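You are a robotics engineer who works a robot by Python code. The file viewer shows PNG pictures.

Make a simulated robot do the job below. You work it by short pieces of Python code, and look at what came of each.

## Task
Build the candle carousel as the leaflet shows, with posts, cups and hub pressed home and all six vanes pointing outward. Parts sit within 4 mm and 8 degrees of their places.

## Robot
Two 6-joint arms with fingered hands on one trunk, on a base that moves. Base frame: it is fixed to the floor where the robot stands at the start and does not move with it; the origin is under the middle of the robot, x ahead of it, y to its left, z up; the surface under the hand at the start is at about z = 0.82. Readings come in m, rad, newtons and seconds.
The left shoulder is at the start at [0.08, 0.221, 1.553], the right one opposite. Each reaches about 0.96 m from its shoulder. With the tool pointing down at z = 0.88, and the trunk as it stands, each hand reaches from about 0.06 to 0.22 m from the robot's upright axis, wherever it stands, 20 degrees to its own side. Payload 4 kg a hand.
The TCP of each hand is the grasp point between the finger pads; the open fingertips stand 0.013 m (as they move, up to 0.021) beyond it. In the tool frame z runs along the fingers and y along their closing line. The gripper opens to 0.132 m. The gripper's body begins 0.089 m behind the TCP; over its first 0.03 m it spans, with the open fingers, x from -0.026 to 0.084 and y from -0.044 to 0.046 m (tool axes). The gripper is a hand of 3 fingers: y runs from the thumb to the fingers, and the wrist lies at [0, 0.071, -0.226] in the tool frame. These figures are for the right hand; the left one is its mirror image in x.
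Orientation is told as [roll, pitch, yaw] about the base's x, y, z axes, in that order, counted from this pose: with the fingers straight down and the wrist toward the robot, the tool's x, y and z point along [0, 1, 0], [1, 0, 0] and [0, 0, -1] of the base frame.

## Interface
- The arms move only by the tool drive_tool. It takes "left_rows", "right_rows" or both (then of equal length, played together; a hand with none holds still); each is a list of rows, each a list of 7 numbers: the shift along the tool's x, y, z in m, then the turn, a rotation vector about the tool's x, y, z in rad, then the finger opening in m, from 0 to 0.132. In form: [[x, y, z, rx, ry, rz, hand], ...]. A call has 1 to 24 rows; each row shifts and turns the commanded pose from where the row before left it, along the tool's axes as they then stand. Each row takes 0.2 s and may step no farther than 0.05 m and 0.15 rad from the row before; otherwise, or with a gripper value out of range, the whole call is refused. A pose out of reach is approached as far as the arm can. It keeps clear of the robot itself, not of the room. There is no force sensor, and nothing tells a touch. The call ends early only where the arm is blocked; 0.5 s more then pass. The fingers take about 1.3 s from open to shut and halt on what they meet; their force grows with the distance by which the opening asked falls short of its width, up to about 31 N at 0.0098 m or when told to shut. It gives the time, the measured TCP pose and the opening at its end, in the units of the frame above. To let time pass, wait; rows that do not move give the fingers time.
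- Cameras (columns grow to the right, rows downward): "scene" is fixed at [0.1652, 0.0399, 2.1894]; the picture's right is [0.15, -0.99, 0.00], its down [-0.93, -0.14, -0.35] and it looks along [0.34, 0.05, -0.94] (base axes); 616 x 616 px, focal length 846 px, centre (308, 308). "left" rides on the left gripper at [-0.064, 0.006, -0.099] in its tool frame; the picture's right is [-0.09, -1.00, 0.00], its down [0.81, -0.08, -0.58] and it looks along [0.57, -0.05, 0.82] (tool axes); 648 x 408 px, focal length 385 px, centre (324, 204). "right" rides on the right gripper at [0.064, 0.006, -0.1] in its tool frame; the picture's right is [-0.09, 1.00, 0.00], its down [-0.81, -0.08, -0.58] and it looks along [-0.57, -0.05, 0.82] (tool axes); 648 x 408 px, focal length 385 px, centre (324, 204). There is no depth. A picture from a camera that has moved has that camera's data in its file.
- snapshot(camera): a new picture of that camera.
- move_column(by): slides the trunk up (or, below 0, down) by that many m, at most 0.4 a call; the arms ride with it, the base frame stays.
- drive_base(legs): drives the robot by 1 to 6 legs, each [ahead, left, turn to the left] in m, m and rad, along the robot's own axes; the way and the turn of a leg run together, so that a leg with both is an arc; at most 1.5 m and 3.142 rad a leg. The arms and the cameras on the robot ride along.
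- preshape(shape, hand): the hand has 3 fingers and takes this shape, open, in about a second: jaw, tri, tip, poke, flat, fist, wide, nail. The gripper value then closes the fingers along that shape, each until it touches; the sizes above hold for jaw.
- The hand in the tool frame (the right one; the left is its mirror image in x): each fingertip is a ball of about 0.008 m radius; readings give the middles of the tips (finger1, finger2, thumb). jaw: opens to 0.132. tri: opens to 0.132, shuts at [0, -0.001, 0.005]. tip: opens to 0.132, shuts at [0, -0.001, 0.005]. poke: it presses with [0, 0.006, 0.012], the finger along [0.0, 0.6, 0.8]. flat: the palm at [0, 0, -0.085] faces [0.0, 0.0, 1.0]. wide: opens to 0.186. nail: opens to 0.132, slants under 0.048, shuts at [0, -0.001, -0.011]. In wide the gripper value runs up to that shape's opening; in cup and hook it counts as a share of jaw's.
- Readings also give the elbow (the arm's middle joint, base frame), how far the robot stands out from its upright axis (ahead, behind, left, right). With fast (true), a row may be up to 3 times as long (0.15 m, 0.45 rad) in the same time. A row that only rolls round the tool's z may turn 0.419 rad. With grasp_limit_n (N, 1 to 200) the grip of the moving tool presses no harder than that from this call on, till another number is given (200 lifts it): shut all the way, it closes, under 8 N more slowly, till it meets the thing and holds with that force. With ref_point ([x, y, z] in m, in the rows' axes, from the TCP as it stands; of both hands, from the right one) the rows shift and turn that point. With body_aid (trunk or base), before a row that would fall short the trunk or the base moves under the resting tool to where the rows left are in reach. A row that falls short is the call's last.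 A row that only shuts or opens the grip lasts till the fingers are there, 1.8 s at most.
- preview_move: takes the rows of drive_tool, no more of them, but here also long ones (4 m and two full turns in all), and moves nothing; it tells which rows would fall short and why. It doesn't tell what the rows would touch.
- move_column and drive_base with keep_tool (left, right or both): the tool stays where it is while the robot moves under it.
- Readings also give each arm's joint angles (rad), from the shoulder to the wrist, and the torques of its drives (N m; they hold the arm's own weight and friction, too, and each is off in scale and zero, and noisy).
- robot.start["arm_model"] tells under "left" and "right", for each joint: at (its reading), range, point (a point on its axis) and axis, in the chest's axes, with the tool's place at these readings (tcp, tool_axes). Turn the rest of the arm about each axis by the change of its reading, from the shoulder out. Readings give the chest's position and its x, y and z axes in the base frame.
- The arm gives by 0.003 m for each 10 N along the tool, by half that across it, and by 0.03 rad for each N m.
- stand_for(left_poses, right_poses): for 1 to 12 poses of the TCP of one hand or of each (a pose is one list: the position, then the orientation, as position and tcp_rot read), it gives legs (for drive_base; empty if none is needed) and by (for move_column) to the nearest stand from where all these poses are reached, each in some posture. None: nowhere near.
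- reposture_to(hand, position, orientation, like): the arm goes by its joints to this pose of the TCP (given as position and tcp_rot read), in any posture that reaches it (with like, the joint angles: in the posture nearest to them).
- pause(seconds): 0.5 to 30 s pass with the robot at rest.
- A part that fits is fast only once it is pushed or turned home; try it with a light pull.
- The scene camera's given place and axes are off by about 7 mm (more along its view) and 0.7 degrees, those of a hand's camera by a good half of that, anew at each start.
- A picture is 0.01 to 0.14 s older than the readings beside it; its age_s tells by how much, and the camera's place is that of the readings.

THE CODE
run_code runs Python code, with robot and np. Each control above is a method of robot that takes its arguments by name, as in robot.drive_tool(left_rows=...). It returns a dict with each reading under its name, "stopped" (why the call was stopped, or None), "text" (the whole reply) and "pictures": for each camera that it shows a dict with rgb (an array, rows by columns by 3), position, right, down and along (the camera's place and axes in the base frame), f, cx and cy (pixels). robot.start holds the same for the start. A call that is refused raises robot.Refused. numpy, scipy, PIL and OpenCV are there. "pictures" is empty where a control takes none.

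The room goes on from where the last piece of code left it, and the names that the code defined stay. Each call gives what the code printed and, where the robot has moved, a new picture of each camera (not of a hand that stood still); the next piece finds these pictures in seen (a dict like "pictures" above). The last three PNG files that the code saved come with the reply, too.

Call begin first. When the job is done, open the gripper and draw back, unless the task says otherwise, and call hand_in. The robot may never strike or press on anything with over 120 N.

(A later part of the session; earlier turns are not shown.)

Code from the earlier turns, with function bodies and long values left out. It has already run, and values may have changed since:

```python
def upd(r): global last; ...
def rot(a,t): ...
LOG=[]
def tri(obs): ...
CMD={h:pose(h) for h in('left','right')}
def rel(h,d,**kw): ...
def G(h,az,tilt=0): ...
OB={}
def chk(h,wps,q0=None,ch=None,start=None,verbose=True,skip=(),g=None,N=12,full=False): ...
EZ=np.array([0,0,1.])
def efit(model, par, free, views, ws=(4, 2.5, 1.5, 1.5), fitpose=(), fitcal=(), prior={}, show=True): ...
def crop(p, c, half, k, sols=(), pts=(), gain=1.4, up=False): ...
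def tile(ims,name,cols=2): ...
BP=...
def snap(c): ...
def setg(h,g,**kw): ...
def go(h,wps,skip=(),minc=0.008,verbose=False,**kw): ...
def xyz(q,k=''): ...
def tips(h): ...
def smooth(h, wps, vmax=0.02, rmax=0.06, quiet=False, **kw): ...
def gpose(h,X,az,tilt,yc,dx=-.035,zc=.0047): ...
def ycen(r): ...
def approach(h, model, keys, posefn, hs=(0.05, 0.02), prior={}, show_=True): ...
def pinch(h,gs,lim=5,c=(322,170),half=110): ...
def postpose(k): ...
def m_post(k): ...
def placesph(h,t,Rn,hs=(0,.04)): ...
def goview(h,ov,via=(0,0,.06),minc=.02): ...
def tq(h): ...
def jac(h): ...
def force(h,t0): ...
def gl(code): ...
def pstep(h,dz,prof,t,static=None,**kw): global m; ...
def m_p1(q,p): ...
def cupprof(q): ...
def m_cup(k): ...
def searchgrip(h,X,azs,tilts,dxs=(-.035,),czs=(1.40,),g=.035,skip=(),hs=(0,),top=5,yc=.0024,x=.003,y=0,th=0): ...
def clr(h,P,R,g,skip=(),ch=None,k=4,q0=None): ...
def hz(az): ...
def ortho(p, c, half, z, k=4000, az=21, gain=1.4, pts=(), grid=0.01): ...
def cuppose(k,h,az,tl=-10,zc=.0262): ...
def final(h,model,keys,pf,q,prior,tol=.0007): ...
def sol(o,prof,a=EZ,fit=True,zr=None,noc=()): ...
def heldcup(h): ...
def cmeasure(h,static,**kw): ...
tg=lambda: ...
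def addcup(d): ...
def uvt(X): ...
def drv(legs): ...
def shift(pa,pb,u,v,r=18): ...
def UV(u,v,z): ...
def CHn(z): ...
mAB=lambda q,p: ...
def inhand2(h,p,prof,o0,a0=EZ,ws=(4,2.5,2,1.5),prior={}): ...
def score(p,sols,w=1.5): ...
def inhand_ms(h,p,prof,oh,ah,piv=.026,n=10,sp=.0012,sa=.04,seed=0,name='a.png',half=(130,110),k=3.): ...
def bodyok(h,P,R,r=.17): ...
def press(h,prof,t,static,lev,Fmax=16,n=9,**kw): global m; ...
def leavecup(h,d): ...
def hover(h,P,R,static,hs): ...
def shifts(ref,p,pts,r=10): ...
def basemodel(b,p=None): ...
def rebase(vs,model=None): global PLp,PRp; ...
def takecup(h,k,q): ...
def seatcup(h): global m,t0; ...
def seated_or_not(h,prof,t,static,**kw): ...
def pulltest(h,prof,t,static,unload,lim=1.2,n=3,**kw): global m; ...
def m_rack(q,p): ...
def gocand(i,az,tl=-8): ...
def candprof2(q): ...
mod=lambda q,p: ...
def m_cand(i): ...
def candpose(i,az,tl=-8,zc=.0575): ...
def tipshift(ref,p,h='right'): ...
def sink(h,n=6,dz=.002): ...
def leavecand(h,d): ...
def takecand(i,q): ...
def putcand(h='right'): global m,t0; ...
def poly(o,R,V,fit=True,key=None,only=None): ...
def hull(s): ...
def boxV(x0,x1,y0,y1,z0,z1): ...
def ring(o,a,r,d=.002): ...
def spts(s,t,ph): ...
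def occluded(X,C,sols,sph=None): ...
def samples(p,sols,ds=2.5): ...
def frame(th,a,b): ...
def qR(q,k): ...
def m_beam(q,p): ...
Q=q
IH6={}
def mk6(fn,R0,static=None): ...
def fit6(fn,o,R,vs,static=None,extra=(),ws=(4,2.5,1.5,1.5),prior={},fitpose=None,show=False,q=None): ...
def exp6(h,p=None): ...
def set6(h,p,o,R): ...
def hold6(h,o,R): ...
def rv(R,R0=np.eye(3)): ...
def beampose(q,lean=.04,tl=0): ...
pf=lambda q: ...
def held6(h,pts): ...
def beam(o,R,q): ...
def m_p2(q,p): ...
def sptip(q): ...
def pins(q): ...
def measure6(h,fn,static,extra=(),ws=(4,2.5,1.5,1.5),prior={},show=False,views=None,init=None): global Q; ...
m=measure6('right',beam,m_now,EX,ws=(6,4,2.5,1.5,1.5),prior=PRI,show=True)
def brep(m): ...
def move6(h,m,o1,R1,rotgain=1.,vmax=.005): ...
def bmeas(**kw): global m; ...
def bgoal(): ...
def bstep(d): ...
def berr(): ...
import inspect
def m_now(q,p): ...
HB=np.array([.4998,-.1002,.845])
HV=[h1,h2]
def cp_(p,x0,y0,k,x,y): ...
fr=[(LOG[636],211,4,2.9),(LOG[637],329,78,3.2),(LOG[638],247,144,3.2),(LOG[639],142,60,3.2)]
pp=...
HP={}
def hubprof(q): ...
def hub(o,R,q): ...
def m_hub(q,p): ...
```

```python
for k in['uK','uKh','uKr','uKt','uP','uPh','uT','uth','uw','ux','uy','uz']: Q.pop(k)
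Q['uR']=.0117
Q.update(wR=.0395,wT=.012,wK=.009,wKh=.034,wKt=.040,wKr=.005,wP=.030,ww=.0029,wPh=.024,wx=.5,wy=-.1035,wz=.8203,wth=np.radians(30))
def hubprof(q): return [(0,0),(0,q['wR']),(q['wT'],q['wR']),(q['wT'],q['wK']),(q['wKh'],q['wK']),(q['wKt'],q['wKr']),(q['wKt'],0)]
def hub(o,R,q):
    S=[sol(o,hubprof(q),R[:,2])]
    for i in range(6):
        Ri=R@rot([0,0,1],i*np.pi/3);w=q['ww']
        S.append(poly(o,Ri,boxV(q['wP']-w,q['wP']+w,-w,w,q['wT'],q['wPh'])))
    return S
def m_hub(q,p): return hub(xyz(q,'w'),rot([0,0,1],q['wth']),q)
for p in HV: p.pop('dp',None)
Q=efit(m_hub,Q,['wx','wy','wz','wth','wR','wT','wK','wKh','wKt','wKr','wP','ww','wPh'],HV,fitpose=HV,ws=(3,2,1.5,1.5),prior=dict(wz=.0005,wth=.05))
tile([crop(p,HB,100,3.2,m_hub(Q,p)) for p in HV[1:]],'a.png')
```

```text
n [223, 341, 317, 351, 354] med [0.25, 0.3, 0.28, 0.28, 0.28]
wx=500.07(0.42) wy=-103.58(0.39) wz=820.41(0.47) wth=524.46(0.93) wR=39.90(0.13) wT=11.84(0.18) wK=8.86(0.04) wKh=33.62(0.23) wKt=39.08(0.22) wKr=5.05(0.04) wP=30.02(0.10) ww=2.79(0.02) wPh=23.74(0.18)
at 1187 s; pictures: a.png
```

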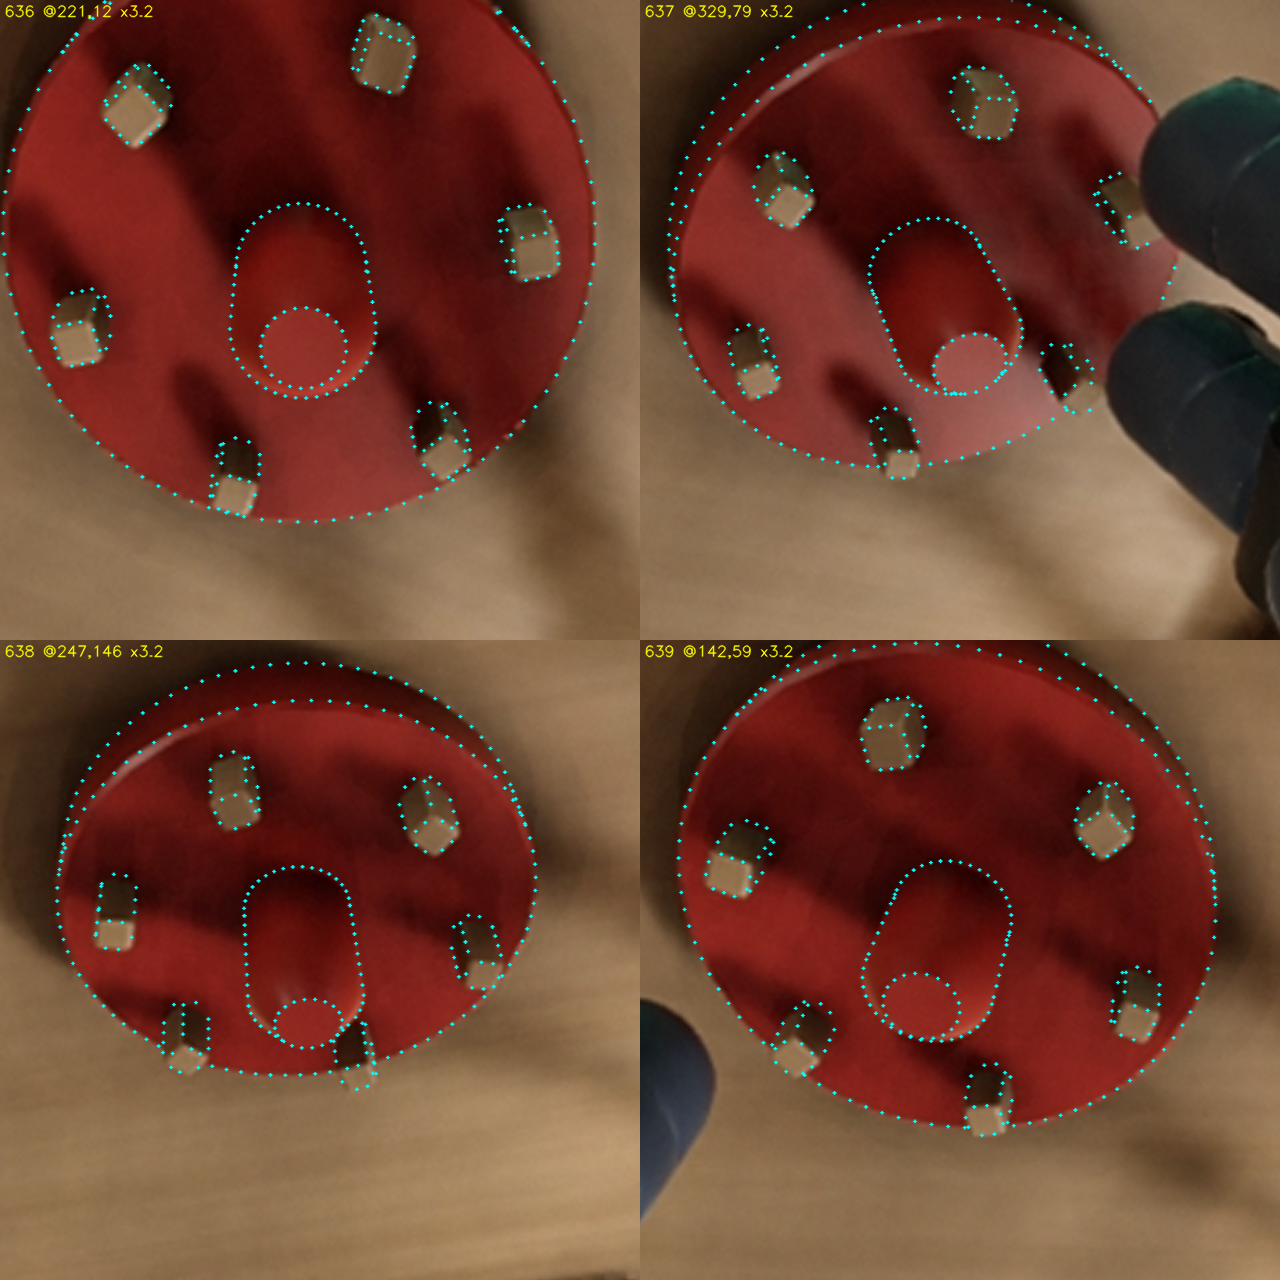

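```python
print(ycen(.009))
print(clr('right',*gpose('right',[Q['wx'],Q['wy'],Q['wz']+.029],-150,0,ycen(.009)),.03,skip=('hub',)))
```

```text
0.0027881327555930513
(array([-0.32, -0.22,  1.65, -0.65, -1.56, -1.35]), 0.45, [('table', 21), ('beam0', 65), ('postRpin', 74), ('beam1', 74)])
at 1187 s; pictures: none, as the robot has not moved
```

```python
OB['hub']=(Q['wx'],Q['wy'],.04,.81,.86)
pf=lambda q:gpose('right',[q['wx'],q['wy'],Q['wz']+.0285],-150,0,ycen(.009))
setg('right',.032,grasp_limit_n=5)
pr=dict(wx=.003,wy=.003,wz=.002,wth=.03)
P,R,q,p=approach('right',m_hub,['wx','wy','wz','wth'],pf,hs=(.05,.025),prior=pr)
tile([crop(p,xyz(q,'w')+[0,0,.02],130,2.5,m_hub(q,p))],'a.png',1)
```

```text
n [283] med [0.31]
wx=499.00(0.05) wy=-102.81(0.04) wz=820.12(0.15) wth=526.68(1.80)
off [-1.241  -2.8348  1.2796]
n [317] med [0.39]
wx=499.86(0.04) wy=-104.57(0.03) wz=821.14(0.11) wth=522.57(1.72)
off [-2.2459 -1.0867  0.1067]
at 1192 s; pictures: scene, right, a.png
```

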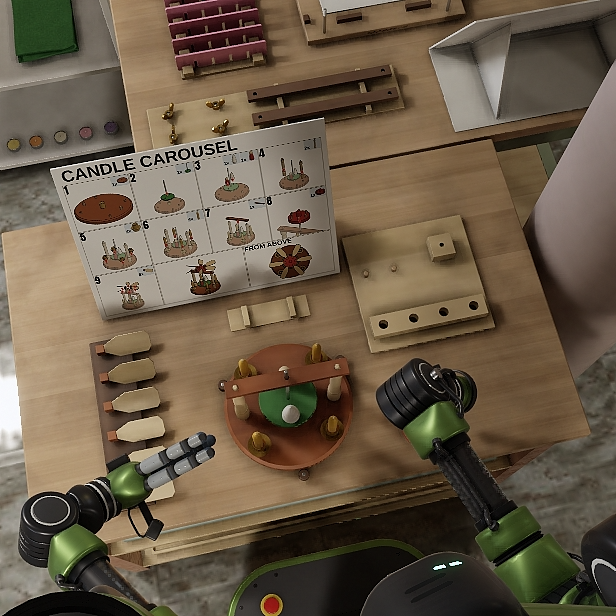

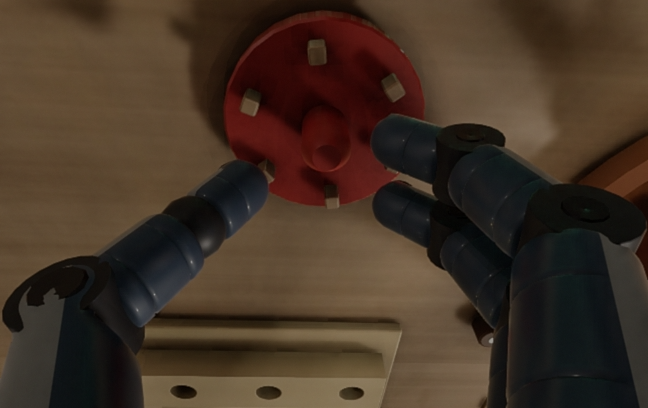

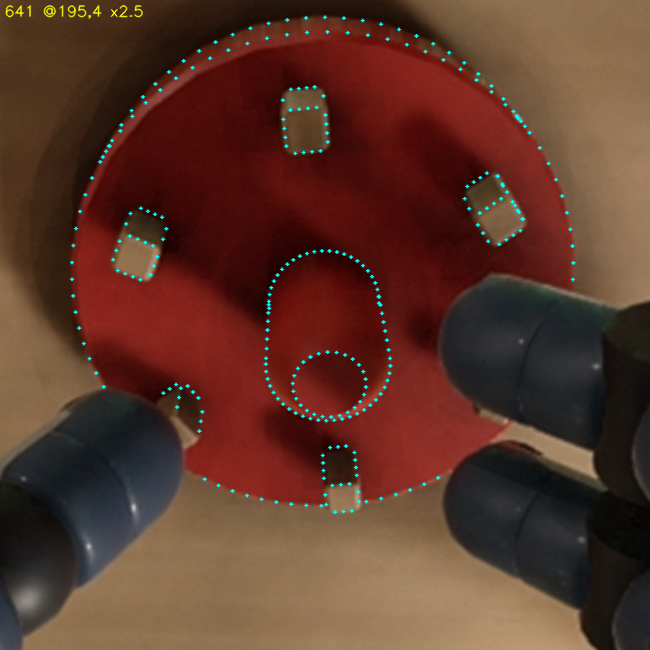

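```python
setg('right',.018)
pf=lambda q:gpose('right',[q['wx'],q['wy'],q['wz']+.029],-150,0,ycen(.009))
pf2=lambda q:(pf(q)[0]+[0,0,.014],pf(q)[1])
q,p=final('right',m_hub,['wx','wy','wz','wth'],pf2,q,pr)
q,p=final('right',m_hub,['wx','wy','wz','wth'],pf,q,pr)
tile([crop(p,xyz(q,'w')+[0,0,.02],130,2.5,m_hub(q,p))],'a.png',1)
```

```text
to go [ -0.2  -0.2 -10.8]
to go [ 0.6  0.2 -0.2]
to go [  0.6   0.2 -14.2]
to go [-0.5  0.  -0.6]
to go [-0.1  0.2  0.3]
at 1196 s; pictures: scene, right, a.png
```

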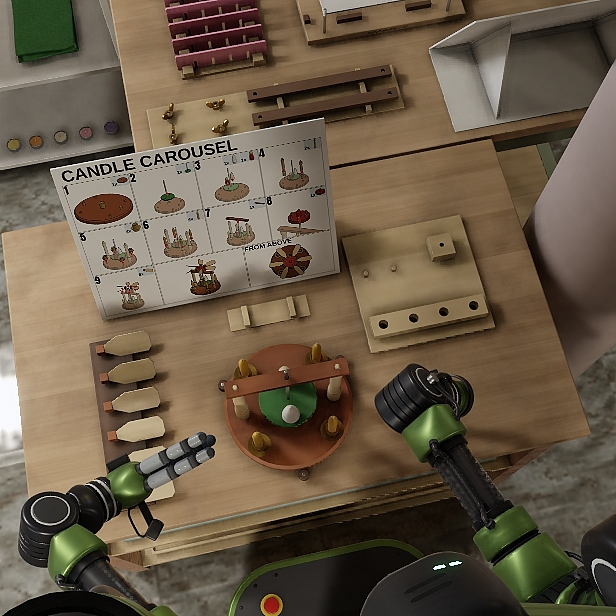

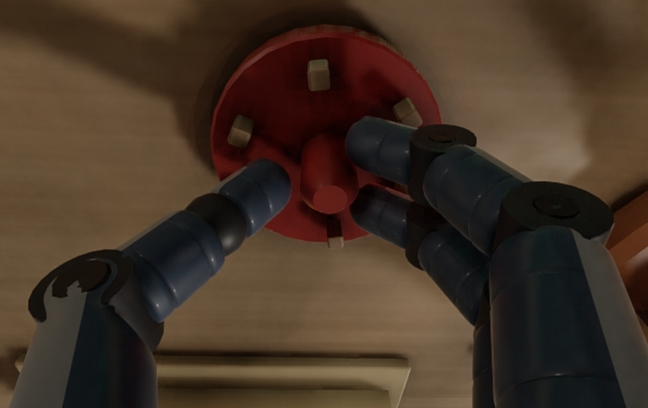

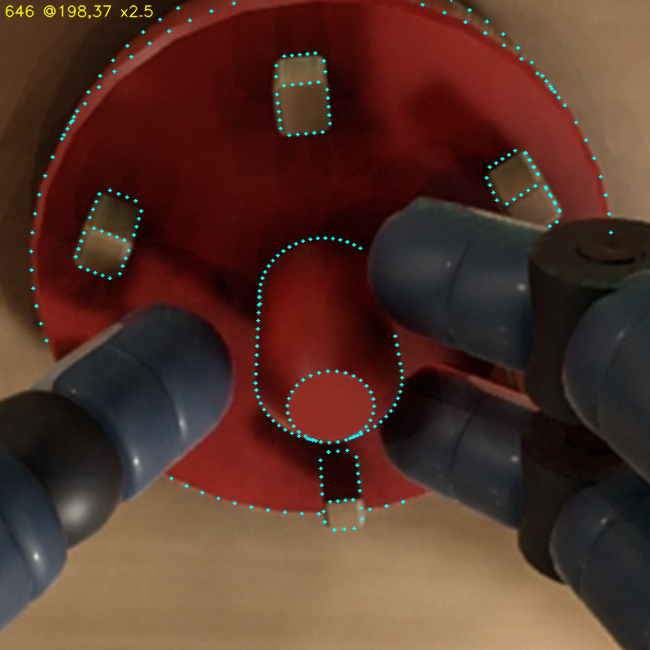

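```python
p=pinch('right',(.014,.010,.004),5)
setg('right',.0,grasp_limit_n=10);upd(robot.pause(seconds=.5));tips('right')
p=snap('right');o,R,qq=fit6(hub,xyz(q,'w'),rot([0,0,1],q['wth']),[p],show=True);set6('right',p,o,R);print(IH6['right'],R[:,2])
rel('right',[0,0,.015],step=.004,quiet=True)
p=snap('right');o,R,qq=fit6(hub,*exp6('right',p),[p],show=True);set6('right',p,o,R);print(IH6['right'],R[:,2])
tile([crop(p,o+[0,0,.02],130,2.5,hub(o,R,Q))],'a.png',1)
```

```text
right open 0.0158 tips [[12.6, 13.4, 4.2], [-11.9, 14.8, 4.2], [0.9, -13.9, 3.3]]
right open 0.0158 tips [[12.6, 13.4, 4.2], [-11.9, 14.8, 4.2], [0.9, -13.9, 3.3]]
right open 0.0158 tips [[12.6, 13.4, 4.2], [-11.9, 14.8, 4.2], [0.9, -13.9, 3.3]]
right open 0.0146 tips [[12.6, 13.4, 4.2], [-12.3, 12.7, 3.7], [-0.5, -13.2, 1.5]]
n [309] med [0.37]
hx=499.73(0.05) hy=-104.63(0.04) hz=821.57(0.09) hrx=-14.04(1.93) hry=-5.43(1.71) hrz=3.61(1.59)
(array([-0.0002,  0.0018,  0.0326]), array([[-1.    , -0.0031, -0.003 ],
       [-0.0032,  0.9988,  0.0479],
       [ 0.0028,  0.0479, -0.9988]])) [-0.0055  0.014   0.9999]
n [320] med [0.37]
hx=500.96(0.05) hy=-103.13(0.04) hz=835.03(0.08) hrx=-9.30(1.94) hry=-4.41(1.68) hrz=1.31(1.57)
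(array([-0.0001,  0.0015,  0.0326]), array([[-1.    , -0.0017, -0.0038],
       [-0.0019,  0.9983,  0.0581],
       [ 0.0037,  0.0581, -0.9983]])) [-0.0129  0.0235  0.9996]
at 1201 s; pictures: scene, right, a.png
```

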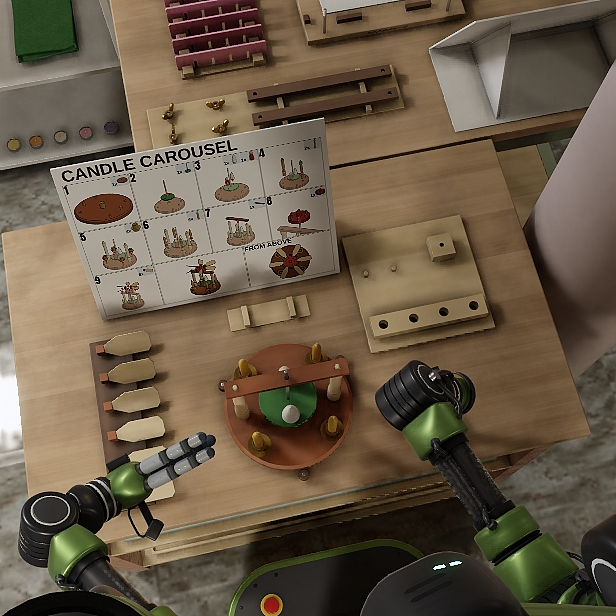

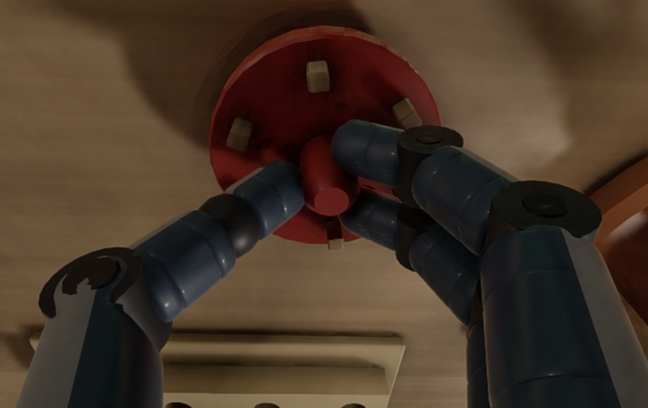

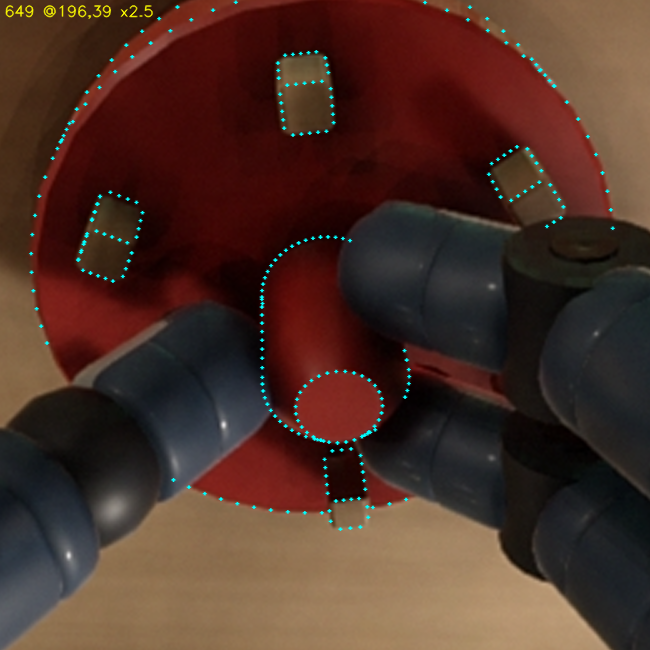

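```python
OB.pop('hub')
held6('right',[(.03*np.cos(a),.03*np.sin(a),.008,.011) for a in np.arange(12)*np.pi/6]+[(0,0,.008,.01)])
print('rth',np.degrees(Q['rth']),'BPth',np.degrees(BP['th']),sptip(Q))
RH=rot([0,0,1],np.radians(108))
P,R=hold6('right',sptip(Q)+[0,0,.022],RH)
P0,R0_=CMD['right']
W=[(P0+[0,0,.10],G('right',-140)),(np.array([.51,-.085,1.075]),G('right',-105)),(np.array([.50,.02,1.095]),G('right',-85)),(P,R)]
chk('right',W)
```

```text
rth 197.69267241993467 BPth 20.95051883071941 [0.4944 0.123  1.0343]
wp [ 0.4991 -0.1082  0.9691] q [-0.35 -0.28  2.03 -0.71 -1.72 -1.67] margin 0.29 min 0.29 jump 0.03 clear (0.023, 'table')
wp [ 0.51  -0.085  1.075] q [-0.35 -0.26  2.33 -0.56 -1.62 -2.33] margin 0.23 min 0.23 jump 0.06 clear (0.086, 'beam0')
wp [0.5   0.02  1.095] q [-0.57 -0.1   2.24 -0.51 -1.64 -2.46] margin 0.32 min 0.23 jump 0.06 clear (0.051, 'postRpin')
wp [0.4977 0.1238 1.0888] q [-0.68  0.11  2.   -0.41 -1.6  -2.53] margin 0.4 min 0.23 jump 0.06 clear (0.019, 'spindle')
at 1201 s; pictures: none, as the robot has not moved
```

```python
go('right',W,step=.02,rstep=.06)
def hrep(m):
    o,R=m[:2];T=np.array([hz(21),hz(111),EZ])
    print('rot mrad (u,v,z)',np.round(T@rv(R,RH)*1e3,1),'| bottom-tip mm (u,v,z)',np.round(T@(o-sptip(Q))*1e3,2),'spindle lean',np.round([Q['ra']*1e3,Q['rb']*1e3],1),'z %.1f'%(o[2]*1e3))
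def hmeas(**k):
    global m
    m=measure6('right',hub,m_now,['ra','rb'],prior=dict(ra=.003,rb=.003,hrx=.015,hry=.015,hrz=.015),**k);hrep(m);return m
hmeas(show=True)
tile([crop(p,m[0],(130,100),2.5,m[3](Q,p)) for p in m[2]]+[crop(p,m[0],(130,100),2.5) for p in m[2]],'a.png')
```

```text
right t 1208.0 P [0.4994 0.1252 1.088 ] err mm [ 1.7  1.4 -0.8] mrad [ 1. -3. -3.] open 0.0133 q [-0.69  0.11  2.01 -0.41 -1.61 -2.52] cz 1.5401
n [461, 1359] med [0.35, 0.42]
hx=496.21(0.13) hy=124.78(0.12) hz=1055.17(0.10) hrx=-1.29(1.53) hry=11.65(1.54) hrz=9.61(1.67) ra=-0.29(1.39) rb=-4.31(1.07)
rot mrad (u,v,z) [3.5 8.8 5.5] | bottom-tip mm (u,v,z) [ 2.13  0.95 20.85] spindle lean [-0.3 -4.3] z 1055.2
at 1208 s; pictures: scene, right, a.png
```

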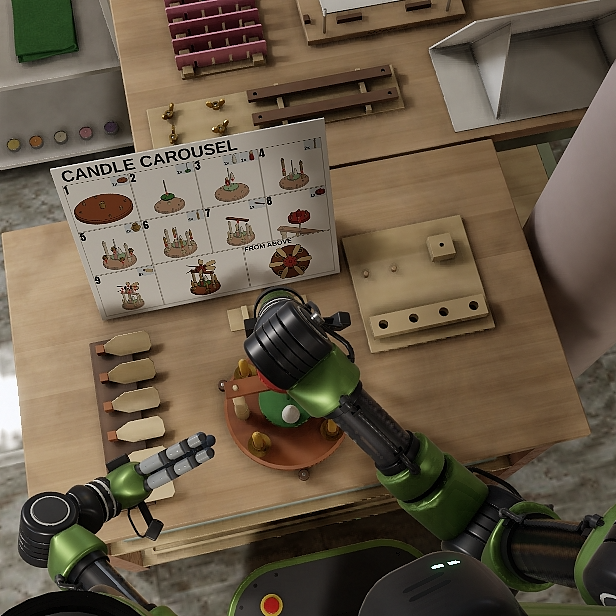

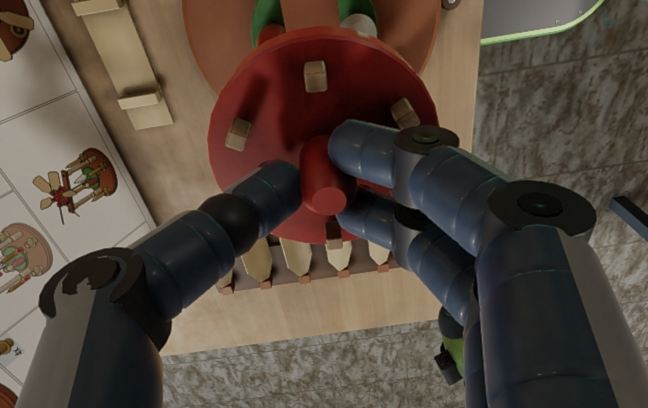

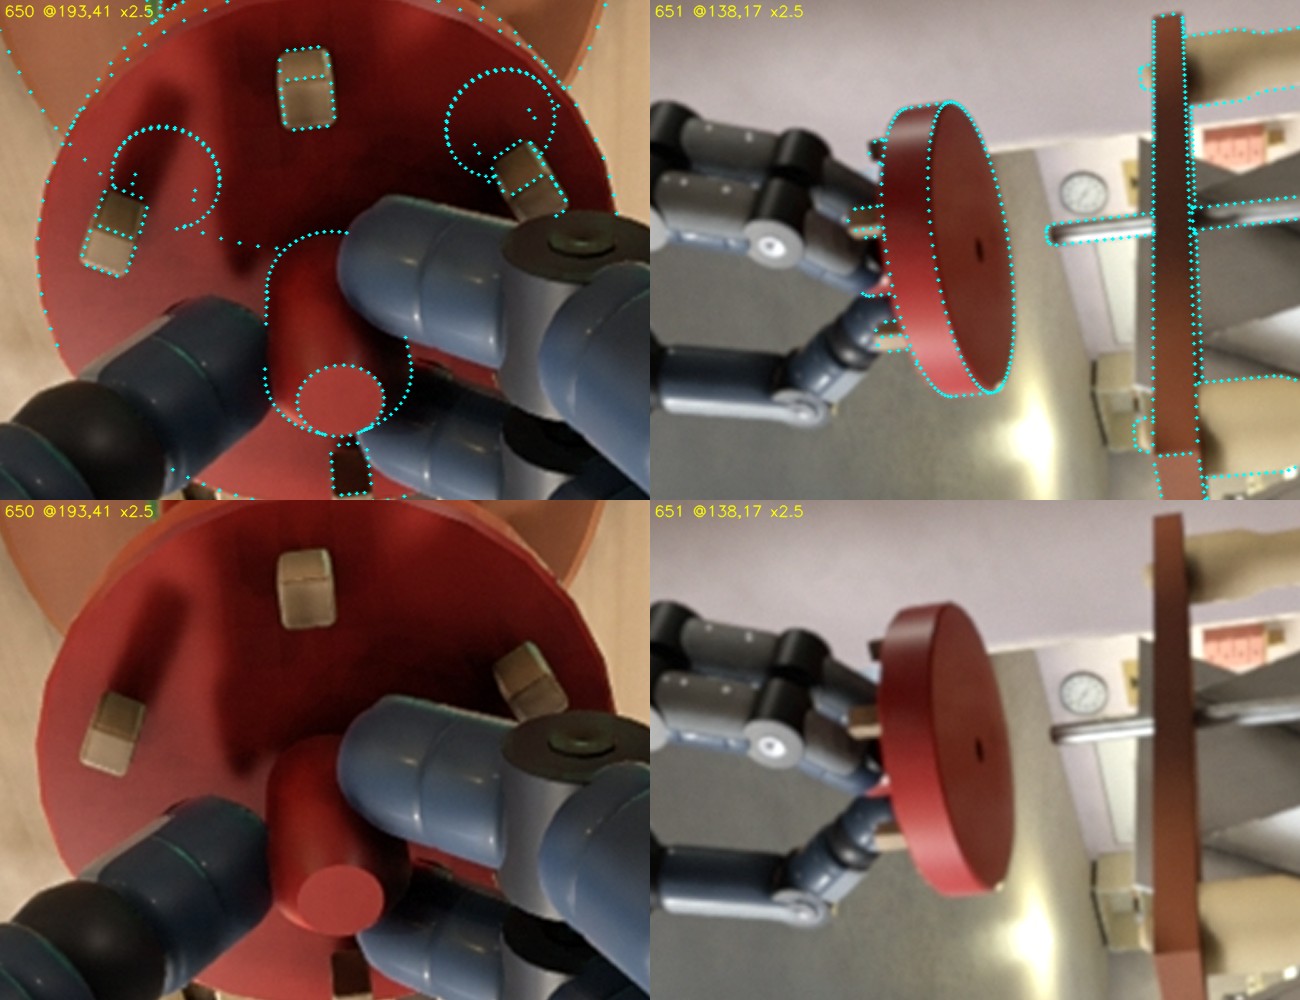

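```python
Q['wh']=.0033
hub0=hub
def hub(o,R,q): return hub0(o,R,q)+[ring(o-R[:,2]*1e-4,-R[:,2],q['wh'])]
move6('right',m,sptip(Q)+[0,0,.010],RH);hmeas()
move6('right',m,sptip(Q)+[0,0,.003],RH);hmeas(show=True)
tile([crop(m[2][1],m[0],(60,70),5,m[3](Q,m[2][1])),crop(m[2][1],m[0],(60,70),5)],'a.png')
```

```text
rot mrad (u,v,z) [2.1 2.9 3.1] | bottom-tip mm (u,v,z) [-0.01  0.21  9.25] spindle lean [-0.1 -3.6] z 1043.6
n [437, 1380] med [0.33, 0.44]
hx=494.31(0.11) hy=121.94(0.12) hz=1038.03(0.08) hrx=-0.09(1.40) hry=0.12(1.54) hrz=1.25(1.65) ra=-0.15(1.42) rb=-3.30(1.12)
rot mrad (u,v,z) [-7.5  4.9 -2. ] | bottom-tip mm (u,v,z) [-0.73 -1.17  3.71] spindle lean [-0.1 -3.3] z 1038.0
at 1210 s; pictures: scene, right, a.png
```

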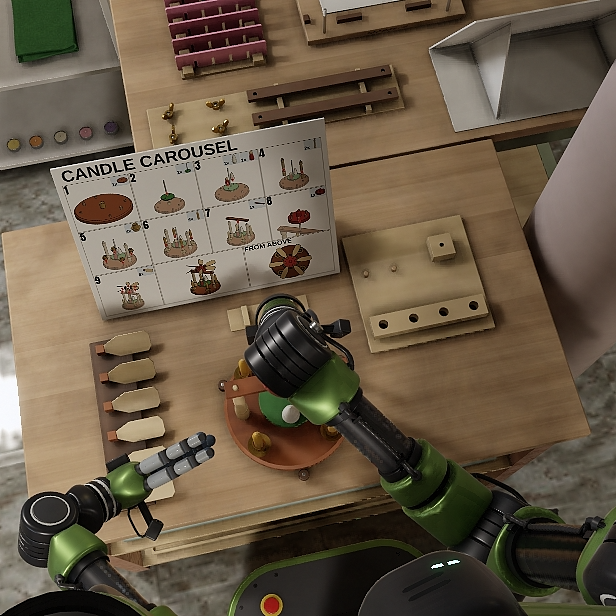

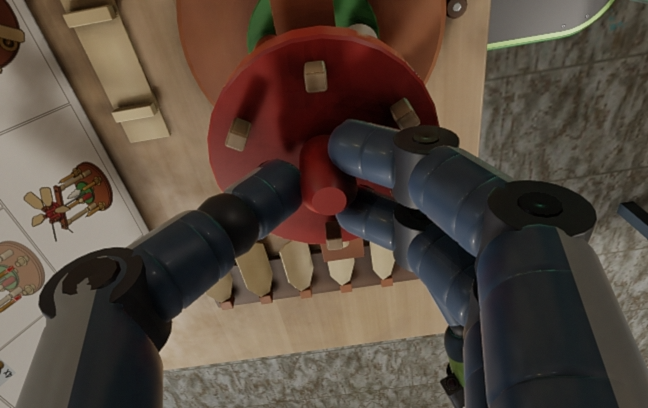

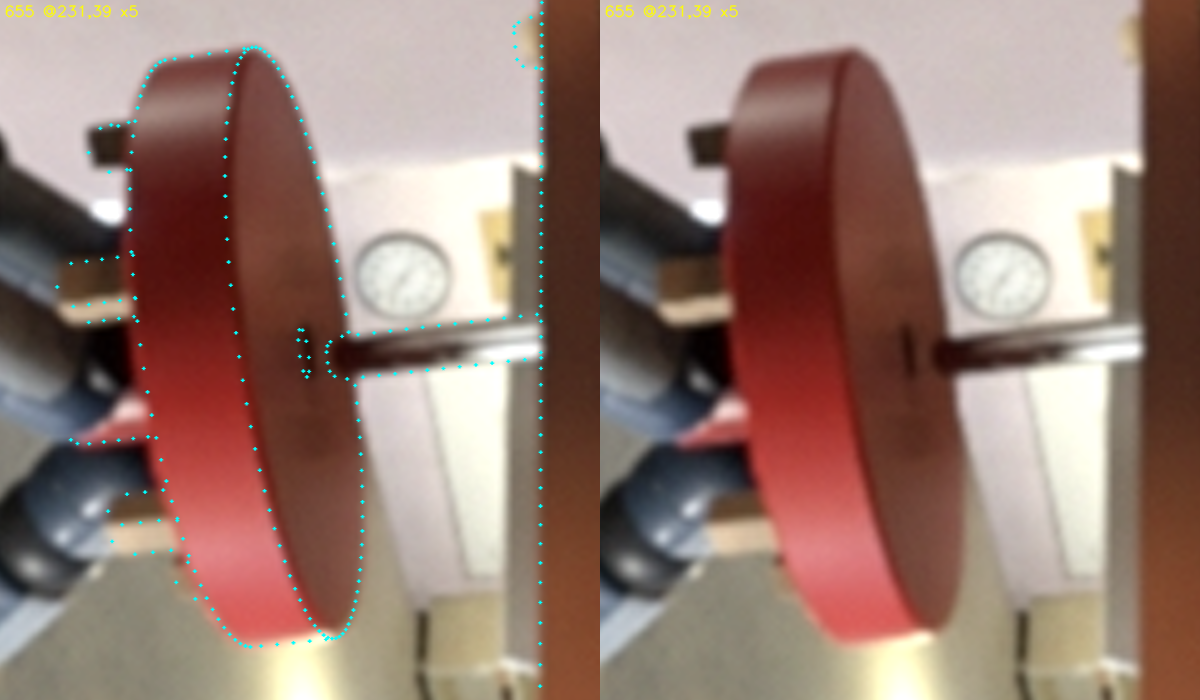

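```python
def herr(): return m[0]-sptip(Q)
for i in range(4):
    e=herr()
    if np.linalg.norm(e[:2])<.00035: break
    rel('right',[-e[0]*.8,-e[1]*.8,(.002-e[2])*.5],step=.002,quiet=True);hmeas()
tile([crop(m[2][1],m[0],(60,70),5,m[3](Q,m[2][1])),crop(m[2][1],m[0],(60,70),5)],'a.png')
```

```text
rot mrad (u,v,z) [-8.6  3.6 -1.2] | bottom-tip mm (u,v,z) [-0.74 -0.17  2.65] spindle lean [-0.1 -3.2] z 1037.0
rot mrad (u,v,z) [-8.8  3.9 -1. ] | bottom-tip mm (u,v,z) [0.27 1.06 1.9 ] spindle lean [-0.1 -3.5] z 1036.2
rot mrad (u,v,z) [-8.   4.3 -1.1] | bottom-tip mm (u,v,z) [0.24 0.01 2.07] spindle lean [-0.  -3.2] z 1036.4
at 1212 s; pictures: scene, a.png
```

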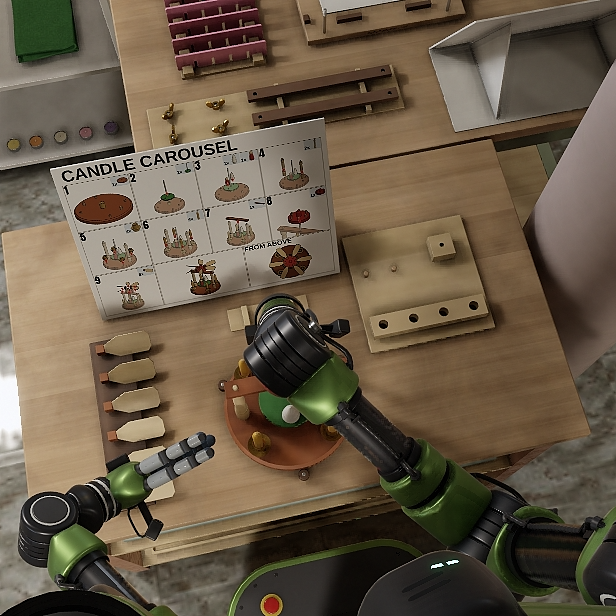

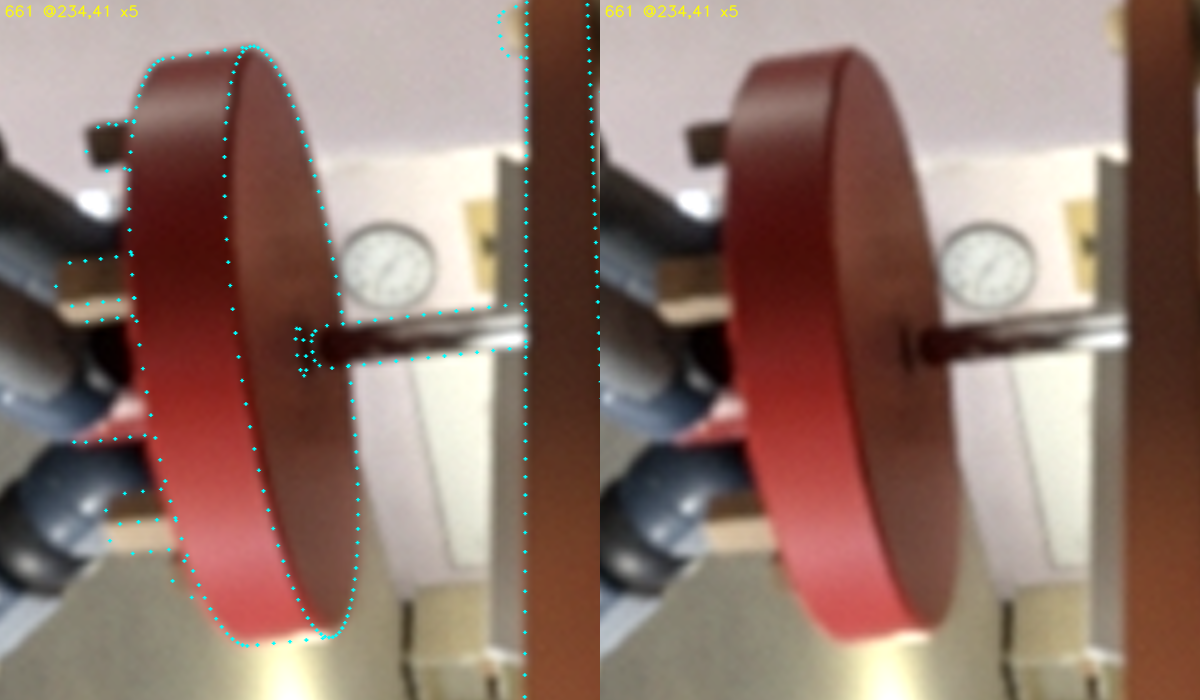

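```python
t0=tq('right');ih0=IH6['right']
def hstep(d):
    rel('right',d,step=.002,quiet=True);hmeas();F=force('right',t0)
    print('    cmd z %.1f in-hand shift'%(CMD['right'][0][2]*1e3),np.round((IH6['right'][0]-ih0[0])*1e3,2),'rot',np.round(rv(IH6['right'][1],ih0[1])*1e3),'F',np.round(F,1));return F
for i in range(4):
    F=hstep([0,0,-.0015])
    if F[2]<-3.5: break
tile([crop(m[2][1],m[0],(60,70),5,m[3](Q,m[2][1])),crop(m[2][1],m[0],(60,70),5)],'a.png')
```

```text
rot mrad (u,v,z) [-8.1  4.  -1.7] | bottom-tip mm (u,v,z) [ 0.14 -0.22  2.05] spindle lean [ 0.  -3.4] z 1036.4
    cmd z 1069.1 in-hand shift [ 0.   -0.01 -0.  ] rot [ 0. -0.  0.] F [-1.6 -0.3  0.9]
rot mrad (u,v,z) [-9.1  3.4 -0.9] | bottom-tip mm (u,v,z) [-0.09 -0.26 -0.26] spindle lean [ 0.4 -3.5] z 1034.1
    cmd z 1067.6 in-hand shift [-0.02 -0.03  0.04] rot [1. 0. 1.] F [-0.3  1.2 -0.6]
rot mrad (u,v,z) [-9.   3.8 -1.1] | bottom-tip mm (u,v,z) [-0.15  0.74 -2.21] spindle lean [ 0.9 -5.7] z 1032.1
    cmd z 1066.1 in-hand shift [-0.01 -0.01  0.03] rot [0. 0. 1.] F [ 0.5  2.8 -0.7]
rot mrad (u,v,z) [-8.3  3.7 -1.2] | bottom-tip mm (u,v,z) [ 0.01  0.73 -2.25] spindle lean [ 0.6 -4. ] z 1032.1
    cmd z 1064.6 in-hand shift [-0.02 -0.    0.02] rot [ 0. -0.  2.] F [-0.6  0.2  0.4]
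at 1213 s; pictures: scene, right, a.png
```

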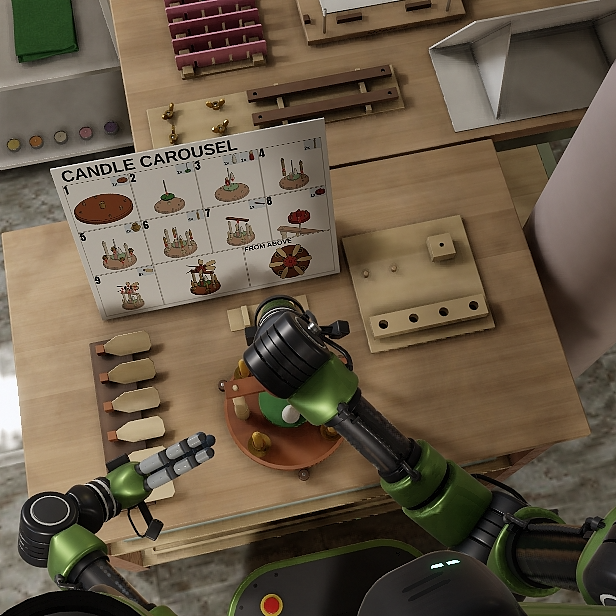

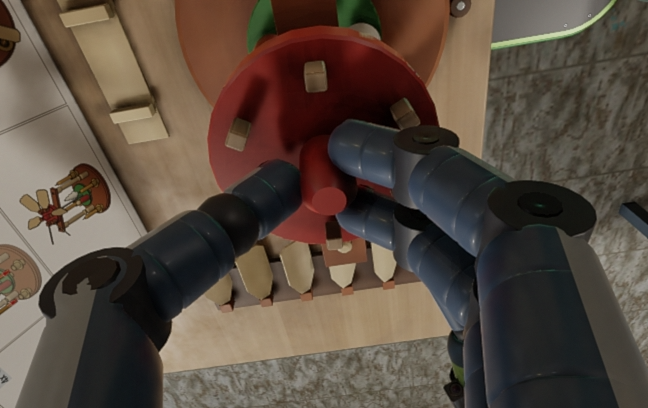

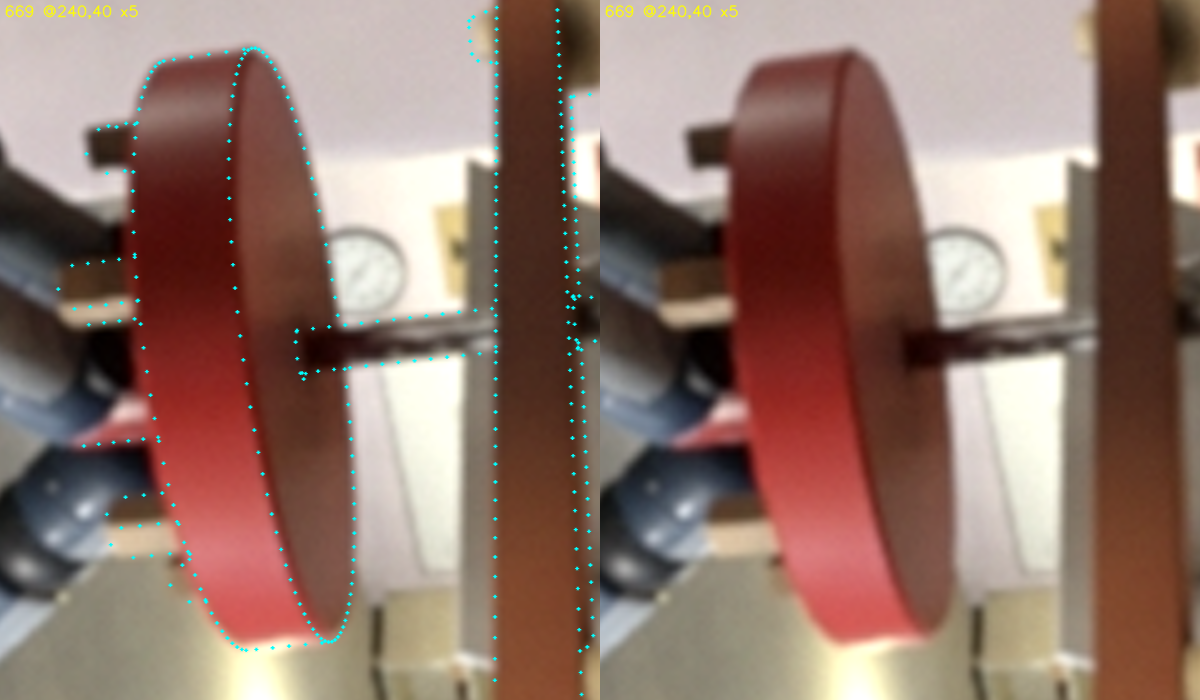

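```python
for i in range(7):
    F=hstep([0,0,-.002])
    if F[2]<-4: break
tile([crop(m[2][1],m[0],(60,70),5,m[3](Q,m[2][1])),crop(m[2][1],m[0],(60,70),5)],'a.png')
```

```text
rot mrad (u,v,z) [-7.4  2.9 -2.5] | bottom-tip mm (u,v,z) [ 0.07  0.38 -5.73] spindle lean [ -1.9 -10.8] z 1028.6
    cmd z 1062.6 in-hand shift [-0.04 -0.04  0.01] rot [ 1. -1.  1.] F [ 0.5 -0.1  0.2]
rot mrad (u,v,z) [-6.4  3.2 -0.8] | bottom-tip mm (u,v,z) [ 0.05  0.66 -7.46] spindle lean [ -0.8 -12.4] z 1026.9
    cmd z 1060.6 in-hand shift [-0.05 -0.01 -0.05] rot [ 0. -2.  2.] F [ 1.   2.  -1.7]
rot mrad (u,v,z) [-6.7  3.3 -3.5] | bottom-tip mm (u,v,z) [ 0.22  0.71 -9.41] spindle lean [ 3.4 -7.2] z 1024.9
    cmd z 1058.6 in-hand shift [-0.04 -0.01 -0.04] rot [ 0. -2.  2.] F [-0.9  0.5  0.5]
rot mrad (u,v,z) [-3.1  4.9 -1.7] | bottom-tip mm (u,v,z) [  0.24   0.45 -11.15] spindle lean [ 6.  -7.7] z 1023.2
    cmd z 1056.6 in-hand shift [-0.12  0.05 -0.03] rot [-1. -4.  1.] F [-0.8  0.4  0.6]
rot mrad (u,v,z) [-3.6  5.2 -2.7] | bottom-tip mm (u,v,z) [  0.     0.87 -11.99] spindle lean [ 6.6 -6.6] z 1022.3
    cmd z 1054.6 in-hand shift [-0.12  0.07 -0.14] rot [-2. -4.  2.] F [-0.1  1.6 -0.5]
rot mrad (u,v,z) [ 3.3  5.8 -2.6] | bottom-tip mm (u,v,z) [ -0.29   0.78 -11.89] spindle lean [ 6.6 -2.2] z 1022.4
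    cmd z 1052.6 in-hand shift [-0.33  0.17 -0.55] rot [ -4. -10.   1.] F [ 0.6  1.3 -7. ]
at 1217 s; pictures: scene, right, a.png
```

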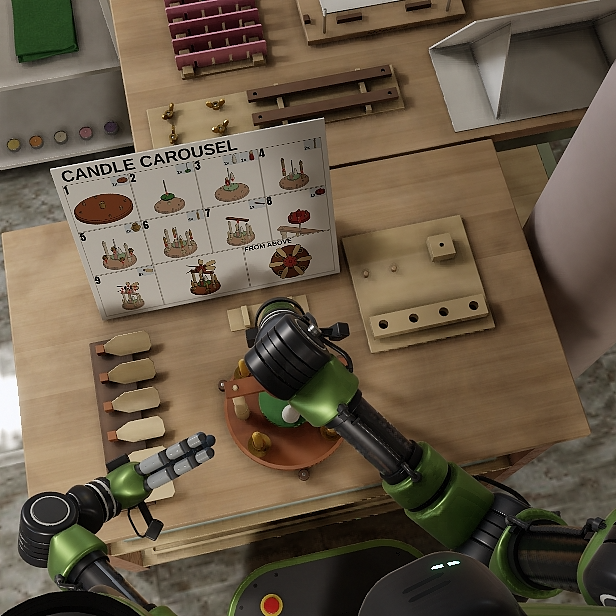

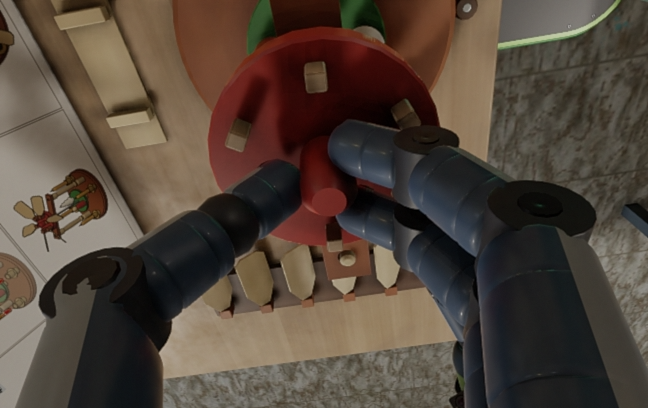

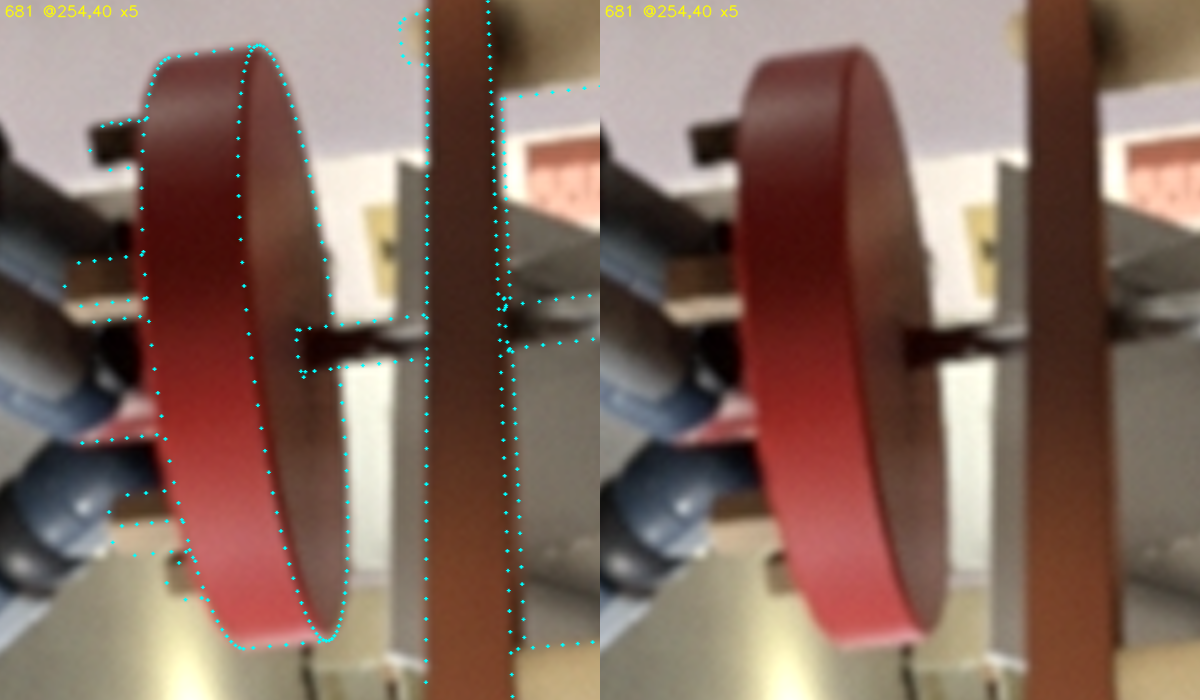

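```python
setg('right',0.,grasp_limit_n=22);upd(robot.pause(seconds=.5));tips('right')
for i in range(5):
    F=hstep([0,0,-.0017])
    if F[2]<-17: break
tile([crop(m[2][1],m[0],(60,70),5,m[3](Q,m[2][1])),crop(m[2][1],m[0],(60,70),5)],'a.png')
```

```text
right open 0.0127 tips [[11.8, 10.1, 4.5], [-11.8, 10.9, 3.6], [-0.2, -11.4, 2.5]]
rot mrad (u,v,z) [5.  6.1 4.4] | bottom-tip mm (u,v,z) [ -0.17   0.48 -11.74] spindle lean [ 5.9 -2.6] z 1022.6
    cmd z 1050.9 in-hand shift [-0.37  0.63 -1.37] rot [-5. -9. -5.] F [  0.4   0.4 -10.4]
rot mrad (u,v,z) [3.1 2.  0.1] | bottom-tip mm (u,v,z) [ -0.43   0.79 -11.75] spindle lean [ 2.5 -2.5] z 1022.6
    cmd z 1049.2 in-hand shift [-0.25  0.66 -1.68] rot [-4. -7. -1.] F [ -1.5   0.1 -10.8]
rot mrad (u,v,z) [ 0.9  7.7 -1.4] | bottom-tip mm (u,v,z) [ -0.37   0.62 -11.78] spindle lean [4.9 1.7] z 1022.5
    cmd z 1047.5 in-hand shift [-0.2   0.92 -1.82] rot [-11.  -4.   0.] F [ -1.4  -0.9 -13.4]
rot mrad (u,v,z) [ 1.7  7.7 -1.1] | bottom-tip mm (u,v,z) [ -0.3    0.42 -11.79] spindle lean [4.6 1.1] z 1022.5
    cmd z 1045.8 in-hand shift [-0.21  0.97 -2.02] rot [-12.  -3.  -0.] F [ -1.   -0.5 -17.4]
at 1220 s; pictures: scene, a.png
```

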